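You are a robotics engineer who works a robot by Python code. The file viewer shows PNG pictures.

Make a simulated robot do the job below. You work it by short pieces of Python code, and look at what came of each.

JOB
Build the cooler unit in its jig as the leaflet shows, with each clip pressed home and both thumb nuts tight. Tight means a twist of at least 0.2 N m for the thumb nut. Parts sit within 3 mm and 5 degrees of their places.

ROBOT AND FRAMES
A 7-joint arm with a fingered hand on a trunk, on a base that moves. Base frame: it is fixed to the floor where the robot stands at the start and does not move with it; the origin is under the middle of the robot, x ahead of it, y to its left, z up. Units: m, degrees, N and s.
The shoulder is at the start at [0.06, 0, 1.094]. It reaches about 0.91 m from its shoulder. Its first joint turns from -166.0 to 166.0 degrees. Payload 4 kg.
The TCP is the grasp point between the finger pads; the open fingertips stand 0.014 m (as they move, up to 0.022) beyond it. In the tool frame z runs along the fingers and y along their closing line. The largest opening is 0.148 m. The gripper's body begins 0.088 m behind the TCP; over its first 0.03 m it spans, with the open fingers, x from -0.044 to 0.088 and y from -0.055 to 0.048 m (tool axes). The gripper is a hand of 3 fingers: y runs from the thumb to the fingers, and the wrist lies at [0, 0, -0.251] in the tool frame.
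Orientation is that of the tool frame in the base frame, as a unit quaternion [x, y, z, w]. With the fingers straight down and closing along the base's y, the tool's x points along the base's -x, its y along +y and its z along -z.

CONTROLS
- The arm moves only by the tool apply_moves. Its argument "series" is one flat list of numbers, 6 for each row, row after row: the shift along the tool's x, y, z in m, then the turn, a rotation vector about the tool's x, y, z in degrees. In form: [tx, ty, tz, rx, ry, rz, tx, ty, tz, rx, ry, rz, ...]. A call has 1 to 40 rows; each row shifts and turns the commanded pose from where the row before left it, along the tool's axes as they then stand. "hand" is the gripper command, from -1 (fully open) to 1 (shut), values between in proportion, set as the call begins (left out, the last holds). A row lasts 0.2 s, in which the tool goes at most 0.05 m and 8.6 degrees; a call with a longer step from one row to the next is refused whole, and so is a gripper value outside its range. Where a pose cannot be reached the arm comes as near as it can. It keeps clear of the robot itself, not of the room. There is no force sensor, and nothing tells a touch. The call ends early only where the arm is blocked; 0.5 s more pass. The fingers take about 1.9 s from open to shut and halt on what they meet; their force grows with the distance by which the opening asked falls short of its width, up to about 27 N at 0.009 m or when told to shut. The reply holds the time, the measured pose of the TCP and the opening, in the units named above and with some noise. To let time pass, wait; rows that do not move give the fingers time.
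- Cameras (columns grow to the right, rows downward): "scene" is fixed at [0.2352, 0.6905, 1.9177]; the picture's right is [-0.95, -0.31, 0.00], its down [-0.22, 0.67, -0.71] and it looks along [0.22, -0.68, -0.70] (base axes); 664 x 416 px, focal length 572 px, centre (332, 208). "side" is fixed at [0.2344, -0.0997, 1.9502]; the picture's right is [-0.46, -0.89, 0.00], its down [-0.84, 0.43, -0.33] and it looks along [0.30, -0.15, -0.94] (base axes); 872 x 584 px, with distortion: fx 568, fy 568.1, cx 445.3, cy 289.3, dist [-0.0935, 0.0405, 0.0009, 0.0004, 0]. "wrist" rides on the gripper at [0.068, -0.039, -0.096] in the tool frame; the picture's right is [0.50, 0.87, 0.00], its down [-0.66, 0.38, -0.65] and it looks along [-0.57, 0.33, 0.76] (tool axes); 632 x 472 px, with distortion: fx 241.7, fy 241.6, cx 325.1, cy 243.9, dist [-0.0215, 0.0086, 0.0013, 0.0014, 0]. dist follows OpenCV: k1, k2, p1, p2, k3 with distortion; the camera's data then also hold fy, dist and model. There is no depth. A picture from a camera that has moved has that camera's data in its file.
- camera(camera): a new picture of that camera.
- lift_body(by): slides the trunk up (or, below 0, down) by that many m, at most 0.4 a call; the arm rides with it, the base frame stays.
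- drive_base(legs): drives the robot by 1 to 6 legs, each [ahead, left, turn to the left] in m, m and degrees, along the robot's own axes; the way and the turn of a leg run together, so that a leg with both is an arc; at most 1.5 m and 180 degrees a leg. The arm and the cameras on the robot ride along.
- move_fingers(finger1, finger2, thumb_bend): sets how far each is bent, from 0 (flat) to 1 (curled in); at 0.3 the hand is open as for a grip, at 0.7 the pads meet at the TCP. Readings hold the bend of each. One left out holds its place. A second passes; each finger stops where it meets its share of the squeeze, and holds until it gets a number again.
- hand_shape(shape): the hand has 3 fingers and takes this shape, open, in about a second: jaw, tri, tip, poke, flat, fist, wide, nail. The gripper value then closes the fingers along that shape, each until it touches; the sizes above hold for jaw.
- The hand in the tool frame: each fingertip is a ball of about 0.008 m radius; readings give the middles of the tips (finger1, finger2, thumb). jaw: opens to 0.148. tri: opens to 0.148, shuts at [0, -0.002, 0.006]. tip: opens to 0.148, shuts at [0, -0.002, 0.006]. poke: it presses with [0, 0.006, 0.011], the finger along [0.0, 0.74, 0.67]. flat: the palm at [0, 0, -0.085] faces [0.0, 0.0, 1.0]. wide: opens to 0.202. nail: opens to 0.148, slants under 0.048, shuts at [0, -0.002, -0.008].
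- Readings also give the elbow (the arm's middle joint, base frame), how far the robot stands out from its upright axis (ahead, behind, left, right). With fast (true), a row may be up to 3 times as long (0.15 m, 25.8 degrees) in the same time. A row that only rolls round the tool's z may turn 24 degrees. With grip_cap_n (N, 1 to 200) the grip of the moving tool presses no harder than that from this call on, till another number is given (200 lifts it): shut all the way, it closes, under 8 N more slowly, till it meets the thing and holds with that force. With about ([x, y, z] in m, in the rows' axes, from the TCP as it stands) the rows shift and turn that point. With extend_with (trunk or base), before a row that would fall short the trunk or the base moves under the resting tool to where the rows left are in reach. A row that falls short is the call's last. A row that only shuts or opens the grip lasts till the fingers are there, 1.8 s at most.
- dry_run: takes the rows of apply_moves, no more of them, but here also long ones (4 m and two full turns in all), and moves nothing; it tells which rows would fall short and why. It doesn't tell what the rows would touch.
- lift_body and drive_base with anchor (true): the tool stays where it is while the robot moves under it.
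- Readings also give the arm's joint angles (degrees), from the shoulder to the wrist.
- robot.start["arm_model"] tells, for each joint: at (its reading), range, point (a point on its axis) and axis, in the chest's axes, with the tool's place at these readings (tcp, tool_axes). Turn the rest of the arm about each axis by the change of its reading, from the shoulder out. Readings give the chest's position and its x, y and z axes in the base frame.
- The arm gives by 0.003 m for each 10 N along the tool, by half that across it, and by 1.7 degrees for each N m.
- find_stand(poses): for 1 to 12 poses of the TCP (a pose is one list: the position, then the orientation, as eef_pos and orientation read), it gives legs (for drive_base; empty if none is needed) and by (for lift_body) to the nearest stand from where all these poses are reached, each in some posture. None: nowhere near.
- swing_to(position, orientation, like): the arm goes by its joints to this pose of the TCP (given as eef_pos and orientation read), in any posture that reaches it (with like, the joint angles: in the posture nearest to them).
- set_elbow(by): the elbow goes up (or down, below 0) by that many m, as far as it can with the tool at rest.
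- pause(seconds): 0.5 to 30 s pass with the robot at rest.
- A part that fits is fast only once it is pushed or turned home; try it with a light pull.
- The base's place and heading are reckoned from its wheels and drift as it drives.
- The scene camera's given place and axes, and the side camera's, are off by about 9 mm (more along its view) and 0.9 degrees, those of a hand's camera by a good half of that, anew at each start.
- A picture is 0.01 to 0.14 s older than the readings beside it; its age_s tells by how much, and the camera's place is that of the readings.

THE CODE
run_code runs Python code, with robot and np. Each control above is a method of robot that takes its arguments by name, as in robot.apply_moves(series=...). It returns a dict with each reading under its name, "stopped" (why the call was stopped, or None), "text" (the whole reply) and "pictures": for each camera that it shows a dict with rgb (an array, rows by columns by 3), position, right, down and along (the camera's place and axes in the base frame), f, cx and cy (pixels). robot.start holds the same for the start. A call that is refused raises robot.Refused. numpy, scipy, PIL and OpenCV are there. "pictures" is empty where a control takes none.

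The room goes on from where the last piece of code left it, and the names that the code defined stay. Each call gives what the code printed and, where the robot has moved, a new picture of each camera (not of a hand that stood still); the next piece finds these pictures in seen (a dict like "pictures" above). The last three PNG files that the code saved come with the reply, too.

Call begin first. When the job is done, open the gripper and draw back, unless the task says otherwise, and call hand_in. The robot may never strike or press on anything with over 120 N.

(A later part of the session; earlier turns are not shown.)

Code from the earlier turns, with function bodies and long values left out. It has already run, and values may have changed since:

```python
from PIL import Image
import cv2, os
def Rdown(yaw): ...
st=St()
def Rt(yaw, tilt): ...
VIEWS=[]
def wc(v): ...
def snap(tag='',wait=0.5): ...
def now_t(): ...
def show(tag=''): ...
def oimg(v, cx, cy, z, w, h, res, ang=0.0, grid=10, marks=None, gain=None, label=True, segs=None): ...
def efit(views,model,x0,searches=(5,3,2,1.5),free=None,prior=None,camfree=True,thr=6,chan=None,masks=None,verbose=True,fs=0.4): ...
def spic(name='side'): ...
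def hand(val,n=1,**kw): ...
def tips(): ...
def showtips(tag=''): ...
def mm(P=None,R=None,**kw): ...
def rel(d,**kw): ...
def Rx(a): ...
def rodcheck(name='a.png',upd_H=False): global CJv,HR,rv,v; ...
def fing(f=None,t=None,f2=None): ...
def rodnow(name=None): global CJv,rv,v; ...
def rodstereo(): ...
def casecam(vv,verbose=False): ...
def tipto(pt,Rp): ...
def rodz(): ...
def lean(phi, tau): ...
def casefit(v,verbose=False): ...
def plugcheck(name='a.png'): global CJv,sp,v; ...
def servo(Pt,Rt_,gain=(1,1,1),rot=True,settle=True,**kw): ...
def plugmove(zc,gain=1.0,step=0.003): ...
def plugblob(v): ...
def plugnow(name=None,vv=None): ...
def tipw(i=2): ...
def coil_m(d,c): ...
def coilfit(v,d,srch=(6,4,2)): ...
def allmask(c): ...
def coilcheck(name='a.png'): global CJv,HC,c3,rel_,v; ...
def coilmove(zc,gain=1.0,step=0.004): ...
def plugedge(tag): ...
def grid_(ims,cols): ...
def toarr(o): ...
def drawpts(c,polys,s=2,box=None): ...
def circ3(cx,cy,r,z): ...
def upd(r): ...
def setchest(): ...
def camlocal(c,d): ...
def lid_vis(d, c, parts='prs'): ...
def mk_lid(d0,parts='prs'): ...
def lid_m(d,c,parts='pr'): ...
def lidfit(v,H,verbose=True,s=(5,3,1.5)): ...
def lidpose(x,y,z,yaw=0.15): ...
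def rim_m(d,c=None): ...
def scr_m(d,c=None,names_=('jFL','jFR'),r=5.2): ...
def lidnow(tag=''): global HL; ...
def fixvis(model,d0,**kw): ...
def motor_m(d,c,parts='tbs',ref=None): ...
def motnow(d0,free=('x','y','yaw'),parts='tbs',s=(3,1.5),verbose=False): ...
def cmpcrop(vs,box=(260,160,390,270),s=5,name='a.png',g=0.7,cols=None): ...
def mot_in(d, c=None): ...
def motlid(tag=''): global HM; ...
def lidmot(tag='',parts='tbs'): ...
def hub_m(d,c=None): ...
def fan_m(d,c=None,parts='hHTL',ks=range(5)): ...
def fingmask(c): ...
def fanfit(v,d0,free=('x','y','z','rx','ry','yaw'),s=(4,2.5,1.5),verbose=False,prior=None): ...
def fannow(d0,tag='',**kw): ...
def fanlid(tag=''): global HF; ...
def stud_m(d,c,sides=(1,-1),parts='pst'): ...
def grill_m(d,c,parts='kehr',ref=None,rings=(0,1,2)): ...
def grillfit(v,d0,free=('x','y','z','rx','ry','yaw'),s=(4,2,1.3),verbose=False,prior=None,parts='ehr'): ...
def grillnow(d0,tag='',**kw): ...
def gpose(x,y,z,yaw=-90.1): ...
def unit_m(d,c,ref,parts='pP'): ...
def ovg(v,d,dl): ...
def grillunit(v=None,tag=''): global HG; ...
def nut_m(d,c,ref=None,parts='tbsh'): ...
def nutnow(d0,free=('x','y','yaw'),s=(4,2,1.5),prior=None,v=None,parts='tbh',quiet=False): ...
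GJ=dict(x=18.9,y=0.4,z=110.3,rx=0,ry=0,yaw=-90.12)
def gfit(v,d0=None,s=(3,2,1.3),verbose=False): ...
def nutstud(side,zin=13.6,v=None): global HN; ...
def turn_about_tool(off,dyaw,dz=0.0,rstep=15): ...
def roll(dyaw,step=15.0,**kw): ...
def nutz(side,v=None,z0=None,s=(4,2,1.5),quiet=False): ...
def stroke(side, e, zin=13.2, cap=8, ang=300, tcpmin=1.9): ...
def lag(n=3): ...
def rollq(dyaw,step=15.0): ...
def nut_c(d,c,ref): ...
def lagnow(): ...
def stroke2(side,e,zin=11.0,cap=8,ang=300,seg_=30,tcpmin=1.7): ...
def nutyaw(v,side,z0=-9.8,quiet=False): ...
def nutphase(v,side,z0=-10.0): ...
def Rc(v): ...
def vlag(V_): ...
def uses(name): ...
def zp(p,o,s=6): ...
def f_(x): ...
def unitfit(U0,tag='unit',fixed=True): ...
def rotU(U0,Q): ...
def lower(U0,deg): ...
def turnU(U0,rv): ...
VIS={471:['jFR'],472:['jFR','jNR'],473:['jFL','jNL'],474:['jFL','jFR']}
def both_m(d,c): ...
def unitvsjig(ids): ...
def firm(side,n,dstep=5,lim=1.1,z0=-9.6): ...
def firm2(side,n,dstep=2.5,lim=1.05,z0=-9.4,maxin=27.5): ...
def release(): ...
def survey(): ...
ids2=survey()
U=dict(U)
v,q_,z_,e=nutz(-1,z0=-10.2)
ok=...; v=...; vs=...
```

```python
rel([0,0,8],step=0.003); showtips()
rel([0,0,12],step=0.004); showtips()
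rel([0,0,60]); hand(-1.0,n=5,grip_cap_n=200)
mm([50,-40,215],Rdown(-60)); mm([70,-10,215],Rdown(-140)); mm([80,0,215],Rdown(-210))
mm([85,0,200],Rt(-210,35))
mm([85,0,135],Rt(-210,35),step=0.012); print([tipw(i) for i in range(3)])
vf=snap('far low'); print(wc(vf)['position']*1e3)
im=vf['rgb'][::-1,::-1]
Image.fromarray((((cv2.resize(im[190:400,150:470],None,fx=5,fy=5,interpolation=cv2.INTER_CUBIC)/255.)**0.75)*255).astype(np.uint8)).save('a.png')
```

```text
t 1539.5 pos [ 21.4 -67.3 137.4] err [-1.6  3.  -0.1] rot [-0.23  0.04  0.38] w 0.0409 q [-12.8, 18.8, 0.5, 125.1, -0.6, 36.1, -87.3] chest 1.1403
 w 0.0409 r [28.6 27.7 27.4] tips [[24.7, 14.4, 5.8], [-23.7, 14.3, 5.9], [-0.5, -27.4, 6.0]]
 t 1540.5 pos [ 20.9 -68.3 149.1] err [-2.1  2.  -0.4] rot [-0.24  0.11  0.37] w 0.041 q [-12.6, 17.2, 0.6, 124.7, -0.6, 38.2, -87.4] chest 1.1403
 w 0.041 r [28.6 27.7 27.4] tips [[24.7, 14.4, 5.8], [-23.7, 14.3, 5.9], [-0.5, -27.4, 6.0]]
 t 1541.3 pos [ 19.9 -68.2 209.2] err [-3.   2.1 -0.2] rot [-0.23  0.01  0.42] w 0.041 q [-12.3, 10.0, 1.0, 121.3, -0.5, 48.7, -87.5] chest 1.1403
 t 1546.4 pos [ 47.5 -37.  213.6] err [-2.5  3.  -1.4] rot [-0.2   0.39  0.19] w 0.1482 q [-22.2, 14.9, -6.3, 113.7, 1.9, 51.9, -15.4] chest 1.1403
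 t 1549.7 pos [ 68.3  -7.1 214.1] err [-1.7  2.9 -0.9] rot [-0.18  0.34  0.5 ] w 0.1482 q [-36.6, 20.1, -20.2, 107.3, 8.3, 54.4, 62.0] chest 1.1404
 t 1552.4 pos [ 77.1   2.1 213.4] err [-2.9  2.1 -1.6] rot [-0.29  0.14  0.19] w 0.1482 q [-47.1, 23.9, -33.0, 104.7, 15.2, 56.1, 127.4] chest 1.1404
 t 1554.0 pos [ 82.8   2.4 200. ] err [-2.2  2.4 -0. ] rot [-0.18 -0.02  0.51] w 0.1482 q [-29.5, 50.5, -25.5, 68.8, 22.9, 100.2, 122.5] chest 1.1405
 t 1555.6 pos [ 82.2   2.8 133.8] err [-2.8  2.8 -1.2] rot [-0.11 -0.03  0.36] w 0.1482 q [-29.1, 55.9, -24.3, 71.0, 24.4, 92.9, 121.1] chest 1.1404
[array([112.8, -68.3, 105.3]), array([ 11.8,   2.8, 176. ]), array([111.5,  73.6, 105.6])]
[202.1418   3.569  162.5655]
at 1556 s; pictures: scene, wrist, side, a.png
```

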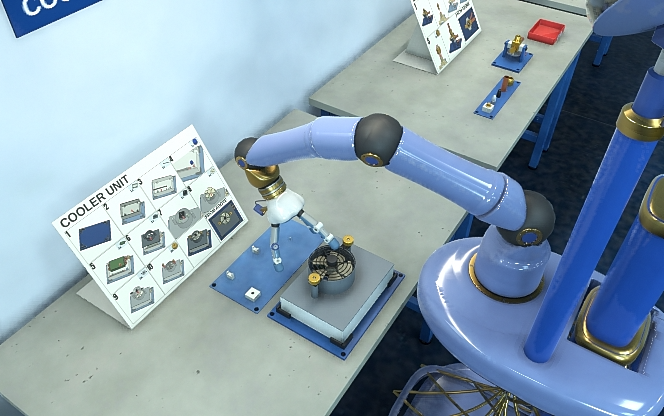

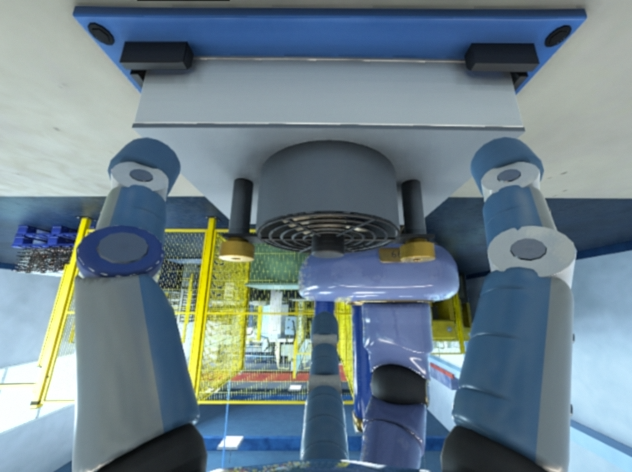

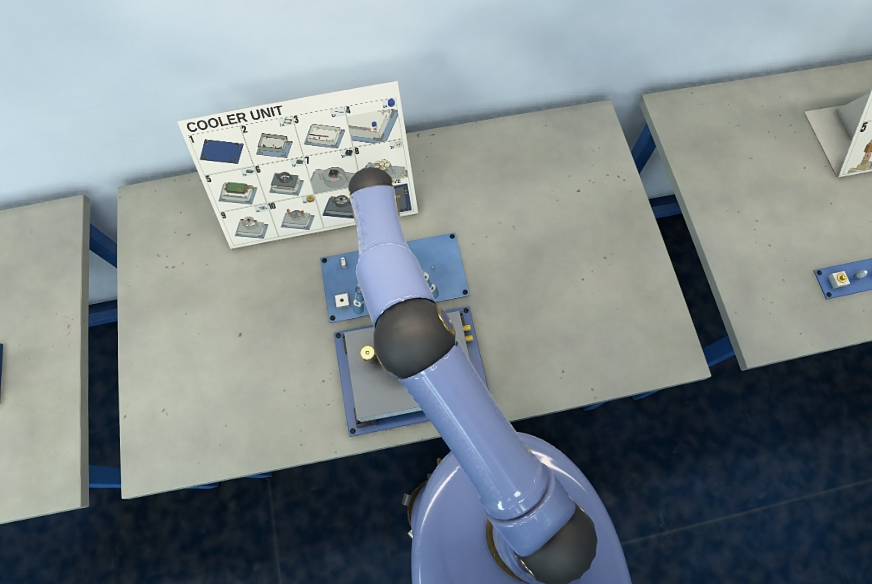

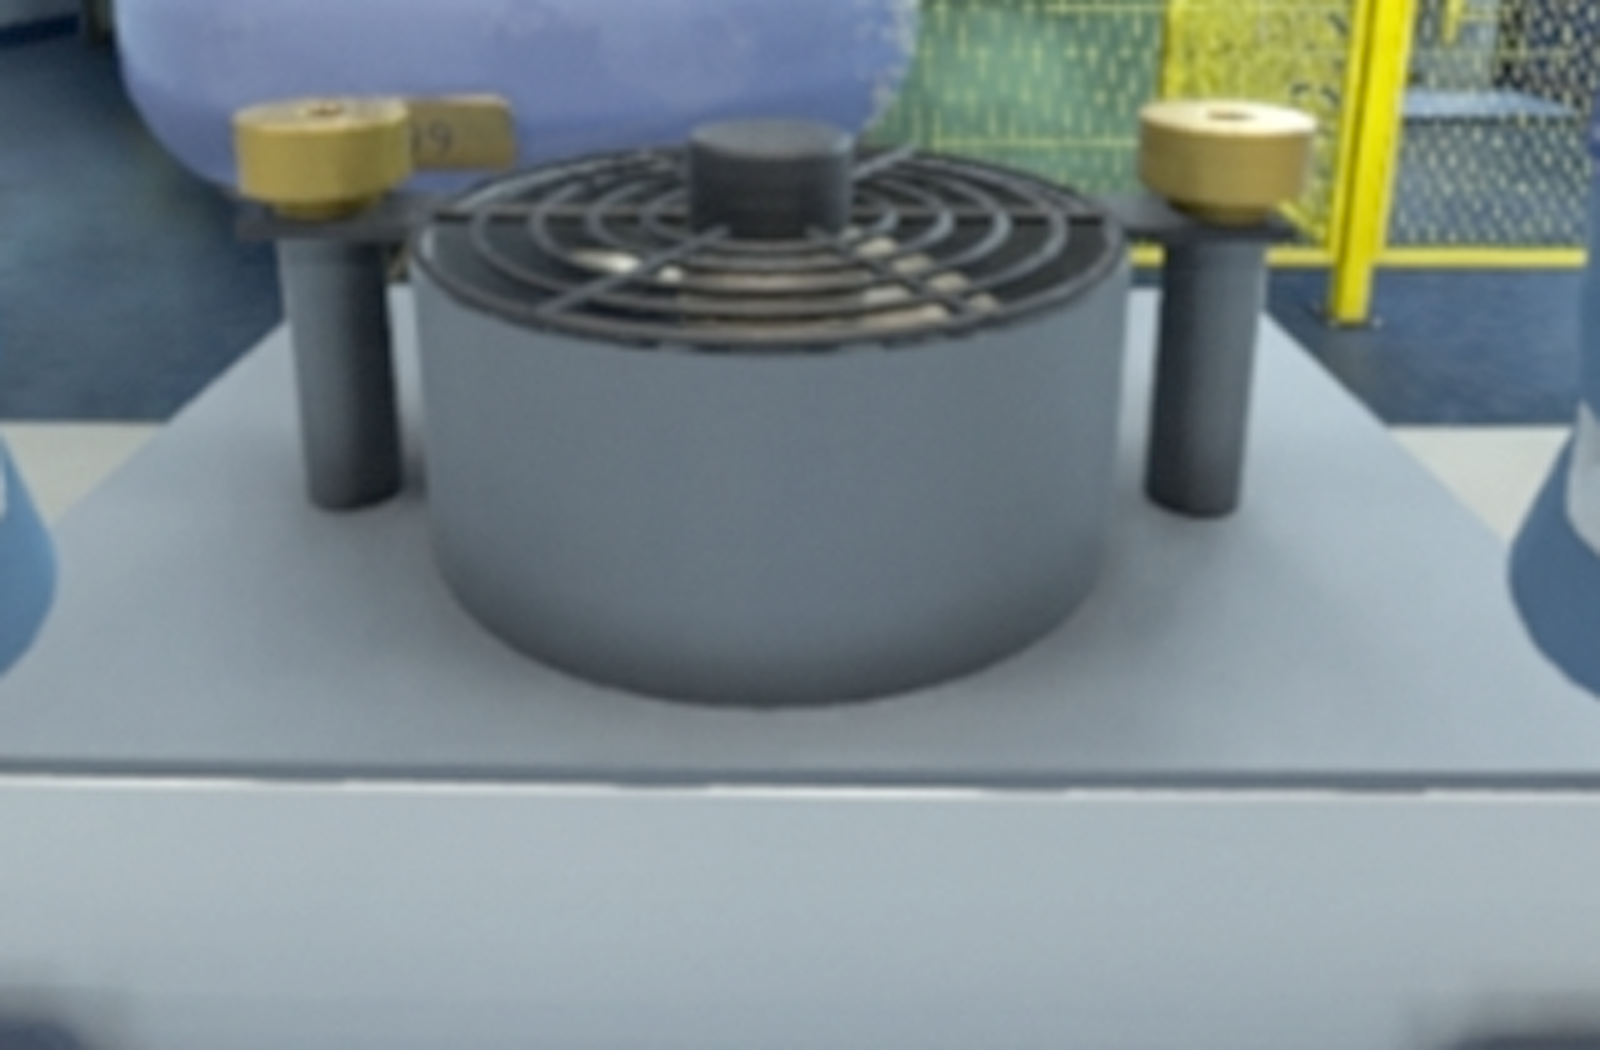

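```python
mm([85,0,205],Rt(-210,35)); mm([70,10,215],Rdown(-200))
ids3=survey()
U.update(x=0.,y=1.)
d=unitvsjig(ids3)
dg=efit(ids3,lambda d_,c:grill_m(d_,c,'er',ref=GJ,rings=(0,1,2,3)),dict(GJ),searches=(3,2,1.3),verbose=True)
mm([20,-60,215],Rdown(-30)); mm([85,0,200],Rdown(-30)); vt=snap('top')
old=[V_['id'] for V_ in VIEWS if 'fan' in V_['tag'].lower()]; print(old[-8:],[VIEWS[i]['tag'] for i in old[-8:]])
A=oimg(old[-1],19.5,0.5,92,130,130,0.25,grid=0); B=oimg(vt['id'],19.5,0.5,92,130,130,0.25,grid=0); C_=oimg(373,19.5,0.5,92,130,130,0.25,grid=0)
Image.fromarray(np.hstack([A,C_,B])).save('a.png')
```

```text
t 1556.9 pos [ 82.2   1.8 204.6] err [-2.8  1.8 -0.4] rot [-0.11 -0.29  0.47] w 0.1482 q [-29.4, 49.8, -25.3, 69.0, 22.6, 100.3, 122.6] chest 1.1404
 t 1558.8 pos [ 67.9  12.8 214.2] err [-2.1  2.8 -0.8] rot [-0.22  0.12  0.21] w 0.1482 q [-46.5, 22.4, -29.7, 105.8, 13.1, 55.4, 120.8] chest 1.1404
 t 1562.0 pos [  7.7  62.3 202.6] err [-2.3  2.3 -2.4] rot [-0.44  0.05  0.32] w 0.1482 q [-42.9, 16.8, -12.1, 113.6, 4.0, 50.3, 58.2] chest 1.1404
 t 1565.7 pos [ 56.8   2.2 203.3] err [-3.2  2.2 -1.7] rot [-0.2   0.4   0.05] w 0.1482 q [-47.2, 21.6, -31.0, 109.6, 13.7, 52.9, 119.4] chest 1.1408
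 t 1569.7 pos [ 37.9 -27.9 214. ] err [-2.1  2.1 -1. ] rot [-0.19  0.03  0.51] w 0.1482 q [-32.9, 14.1, -16.3, 115.3, 4.8, 51.3, 38.4] chest 1.1408
 t 1573.0 pos [ 29.  -57.  214.3] err [-1.   3.  -0.7] rot [-0.32 -0.08  0.51] w 0.1482 q [-19.2, 11.1, -4.9, 118.9, 0.8, 50.0, -46.8] chest 1.1408
 t 1576.9 pos [ 16.7 -86.8 198.3] err [-3.3  3.2 -1.7] rot [-0.36 -0.15  0.48] w 0.1482 q [-5.4, 10.2, 5.5, 123.5, -1.8, 46.3, -138.6] chest 1.1408
{'x': (0.4, 0.3), 'y': (1.08, 0.29), 'z': (63.51, 0.27), 'rx': (0.02, 0.06), 'ry': (0.19, 0.07), 'yaw': (-0.5, 0.05), 'jx': (0.1, 0.32), 'jy': (0.71, 0.32), 'jz': (0.44, 0.34), 'jyaw': (-0.02, 0.05)} [(519, 215, 0.3), (520, 215, 0.26), (521, 160, 0.22), (522, 217, 0.23)]
unit rel jig 0.3 0.37 63.07 -0.47
{'x': (20.17, 0.29), 'y': (0.09, 0.29), 'z': (110.4, 0.31), 'rx': (0.3, 0.18), 'ry': (-0.1, 0.14), 'yaw': (-90.09, 0.1)} [(519, 133, 0.16), (520, 153, 0.16), (521, 119, 0.17), (522, 148, 0.26)]
 t 1580.9 pos [ 18.3 -56.8 213.7] err [-1.7  3.2 -1.3] rot [-0.46 -0.05  0.42] w 0.1482 q [-21.6, 9.8, -7.0, 120.8, 1.0, 49.5, -46.5] chest 1.1415
 t 1582.0 pos [ 81.9   2.2 198.5] err [-3.1  2.2 -1.5] rot [-0.54  0.14  0.68] w 0.1482 q [-24.3, 22.7, -4.7, 105.0, 1.7, 52.7, -41.9] chest 1.1415
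[27, 32, 33, 214, 237, 238, 243] ['fan', 'fan side', 'fan', 'fan', 'fan', 'fan', 'fan pre']
at 1582 s; pictures: scene, wrist, side, a.png
```

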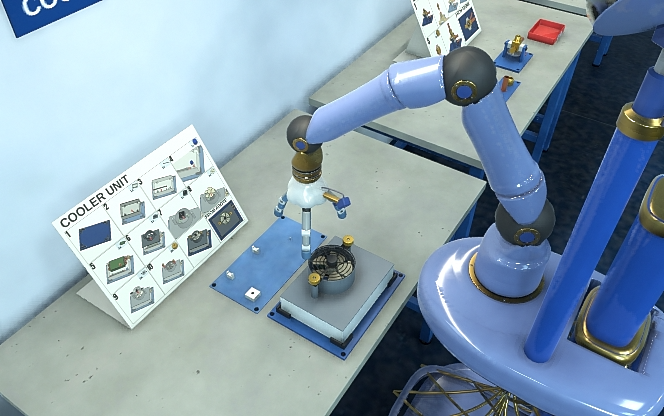

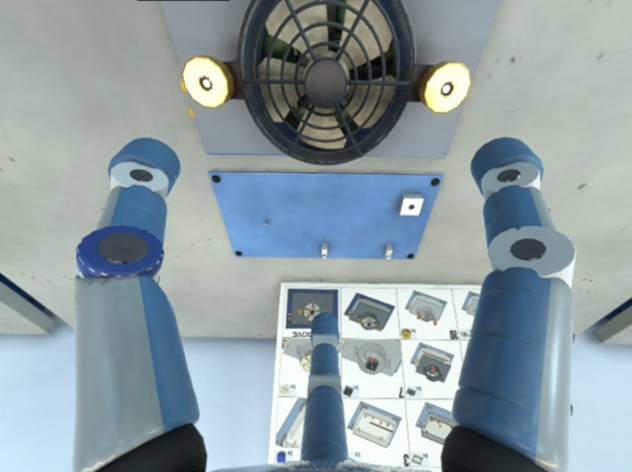

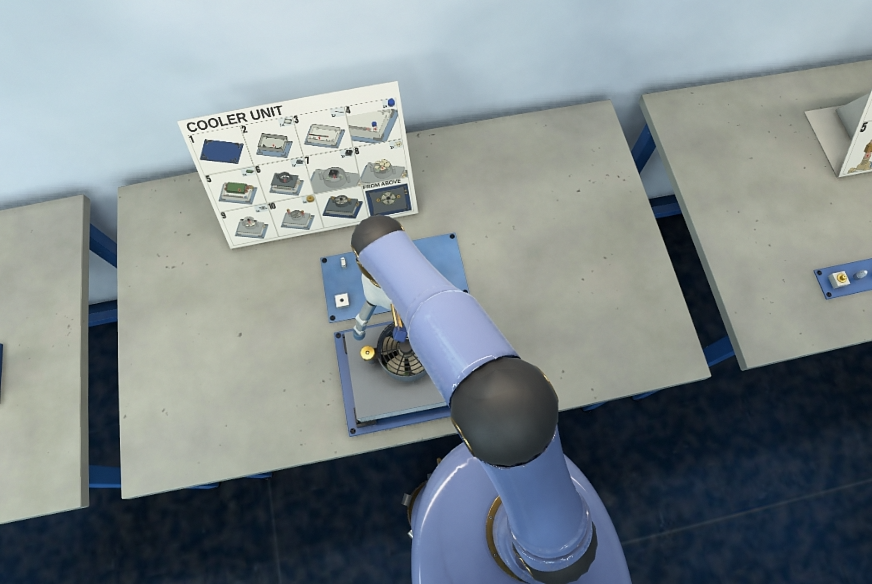

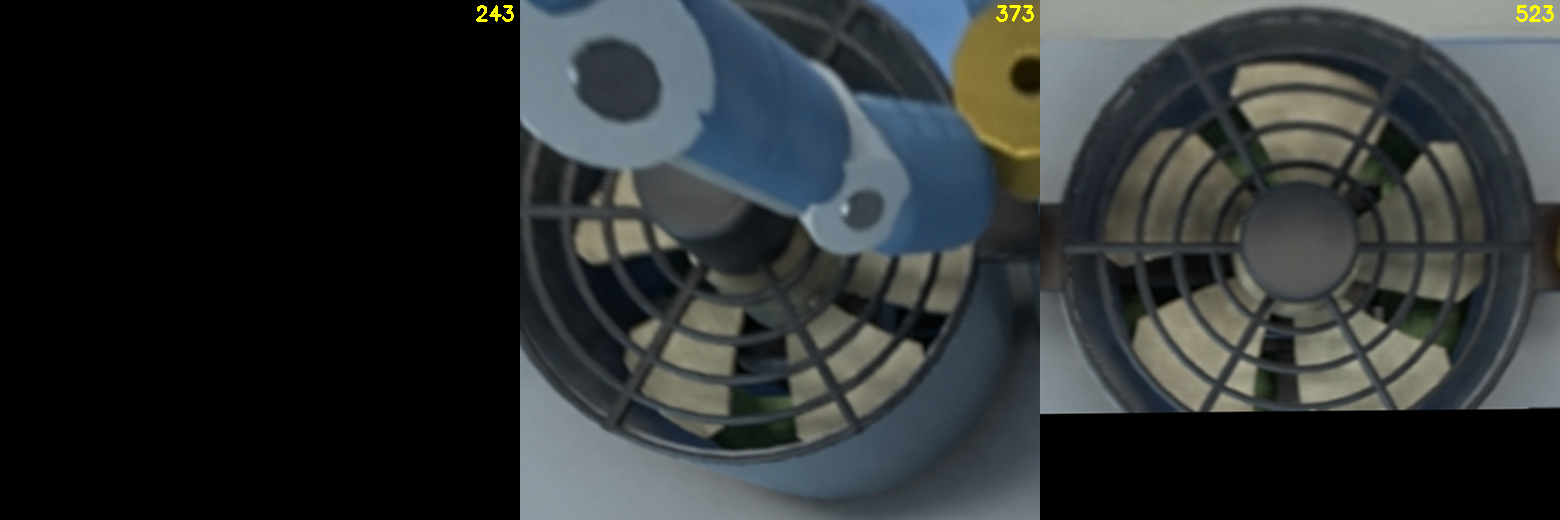

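```python
mm([70,-40,300],Rdown(-30)); mm([40,-260,330],Rdown(-30)); upd(robot.pause(seconds=2)); show()
a=spic('scene')['rgb'][200:375,240:425]; b_=spic('side')['rgb'][285:450,320:510]
Image.fromarray(cv2.resize(a,None,fx=5,fy=5,interpolation=cv2.INTER_CUBIC)).save('a.png')
Image.fromarray(cv2.resize(b_,None,fx=5,fy=5,interpolation=cv2.INTER_CUBIC)).save('b.png')
```

```text
t 1583.7 pos [ 68.2 -37.2 299.1] err [-1.8  2.8 -0.9] rot [-0.32 -0.12  0.72] w 0.1482 q [-20.9, 11.7, -5.7, 101.5, 0.9, 66.8, -45.9] chest 1.1415
 t 1585.5 pos [  41.1 -257.6  329.2] err [ 1.1  2.4 -0.8] rot [-0.25 -0.02  0.75] w 0.1482 q [-0.7, 6.1, -18.0, 103.5, 1.8, 70.6, -78.7] chest 1.1415
 t 1587.5 pos [  41.3 -257.8  329.2] err [ 1.3  2.2 -0.8] rot [-0.43 -0.05  0.68] w 0.1482 q [-0.8, 6.1, -18.0, 103.5, 1.6, 70.5, -78.4] chest 1.1415
at 1587 s; pictures: scene, wrist, side, a.png, b.png
```

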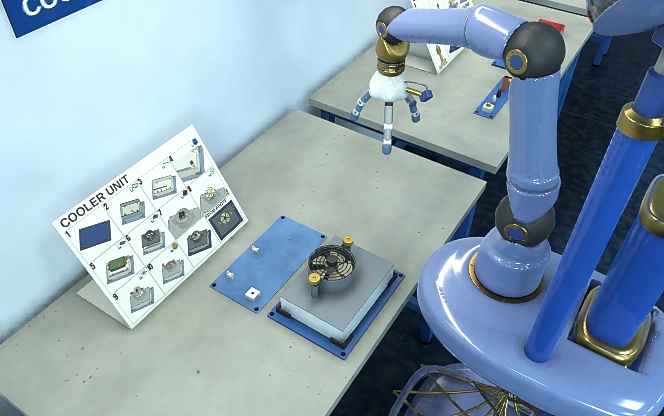

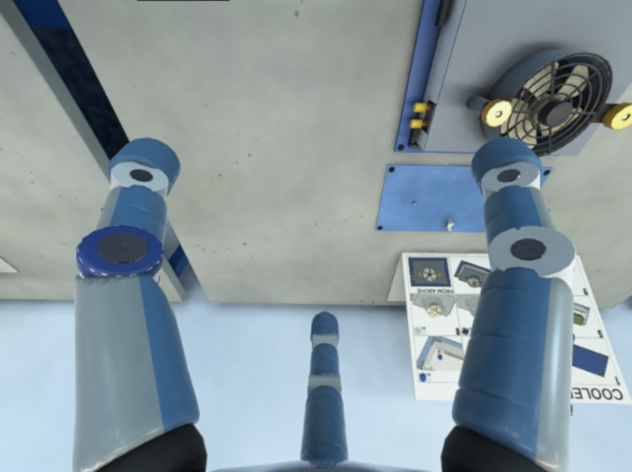

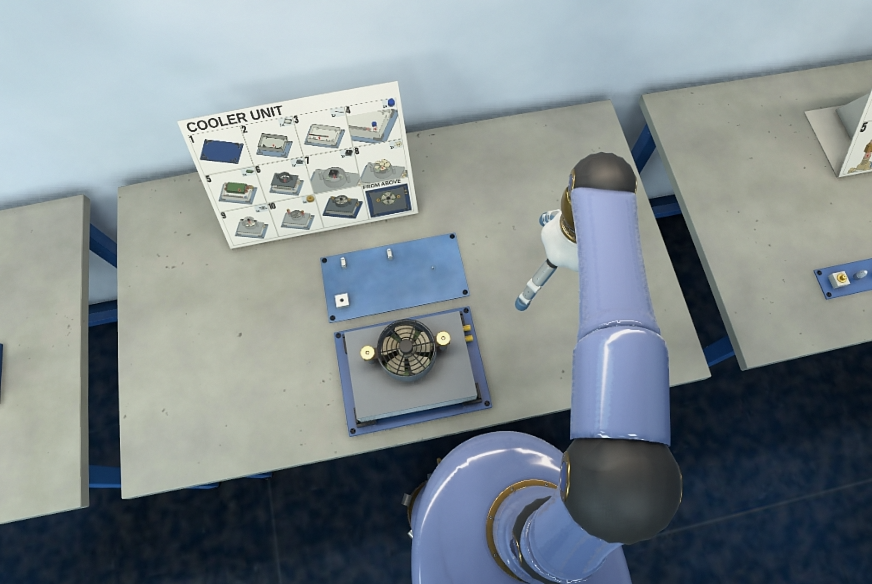

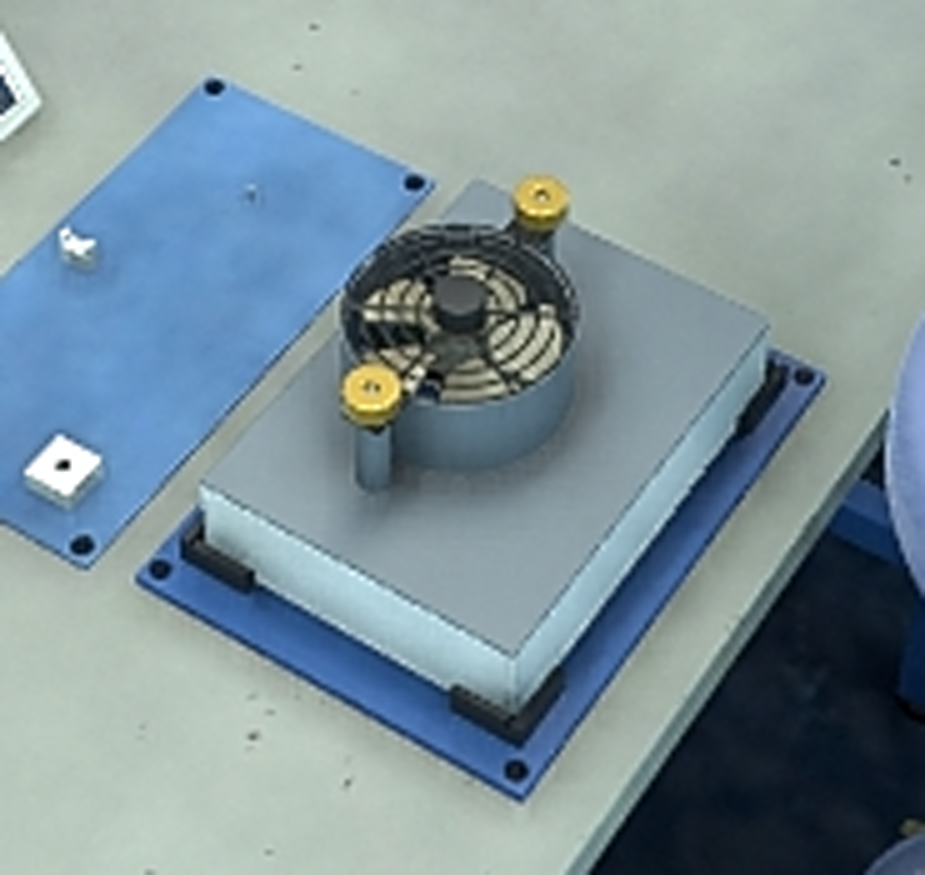

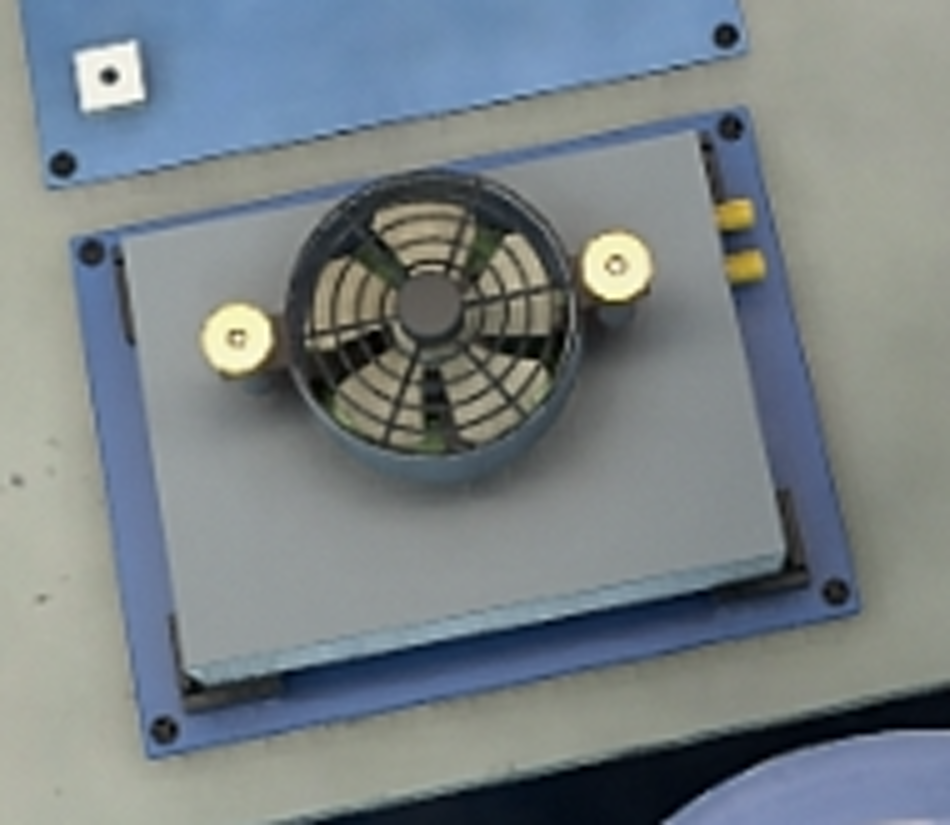

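Request:
hand_in()

```text
Handed in.
```

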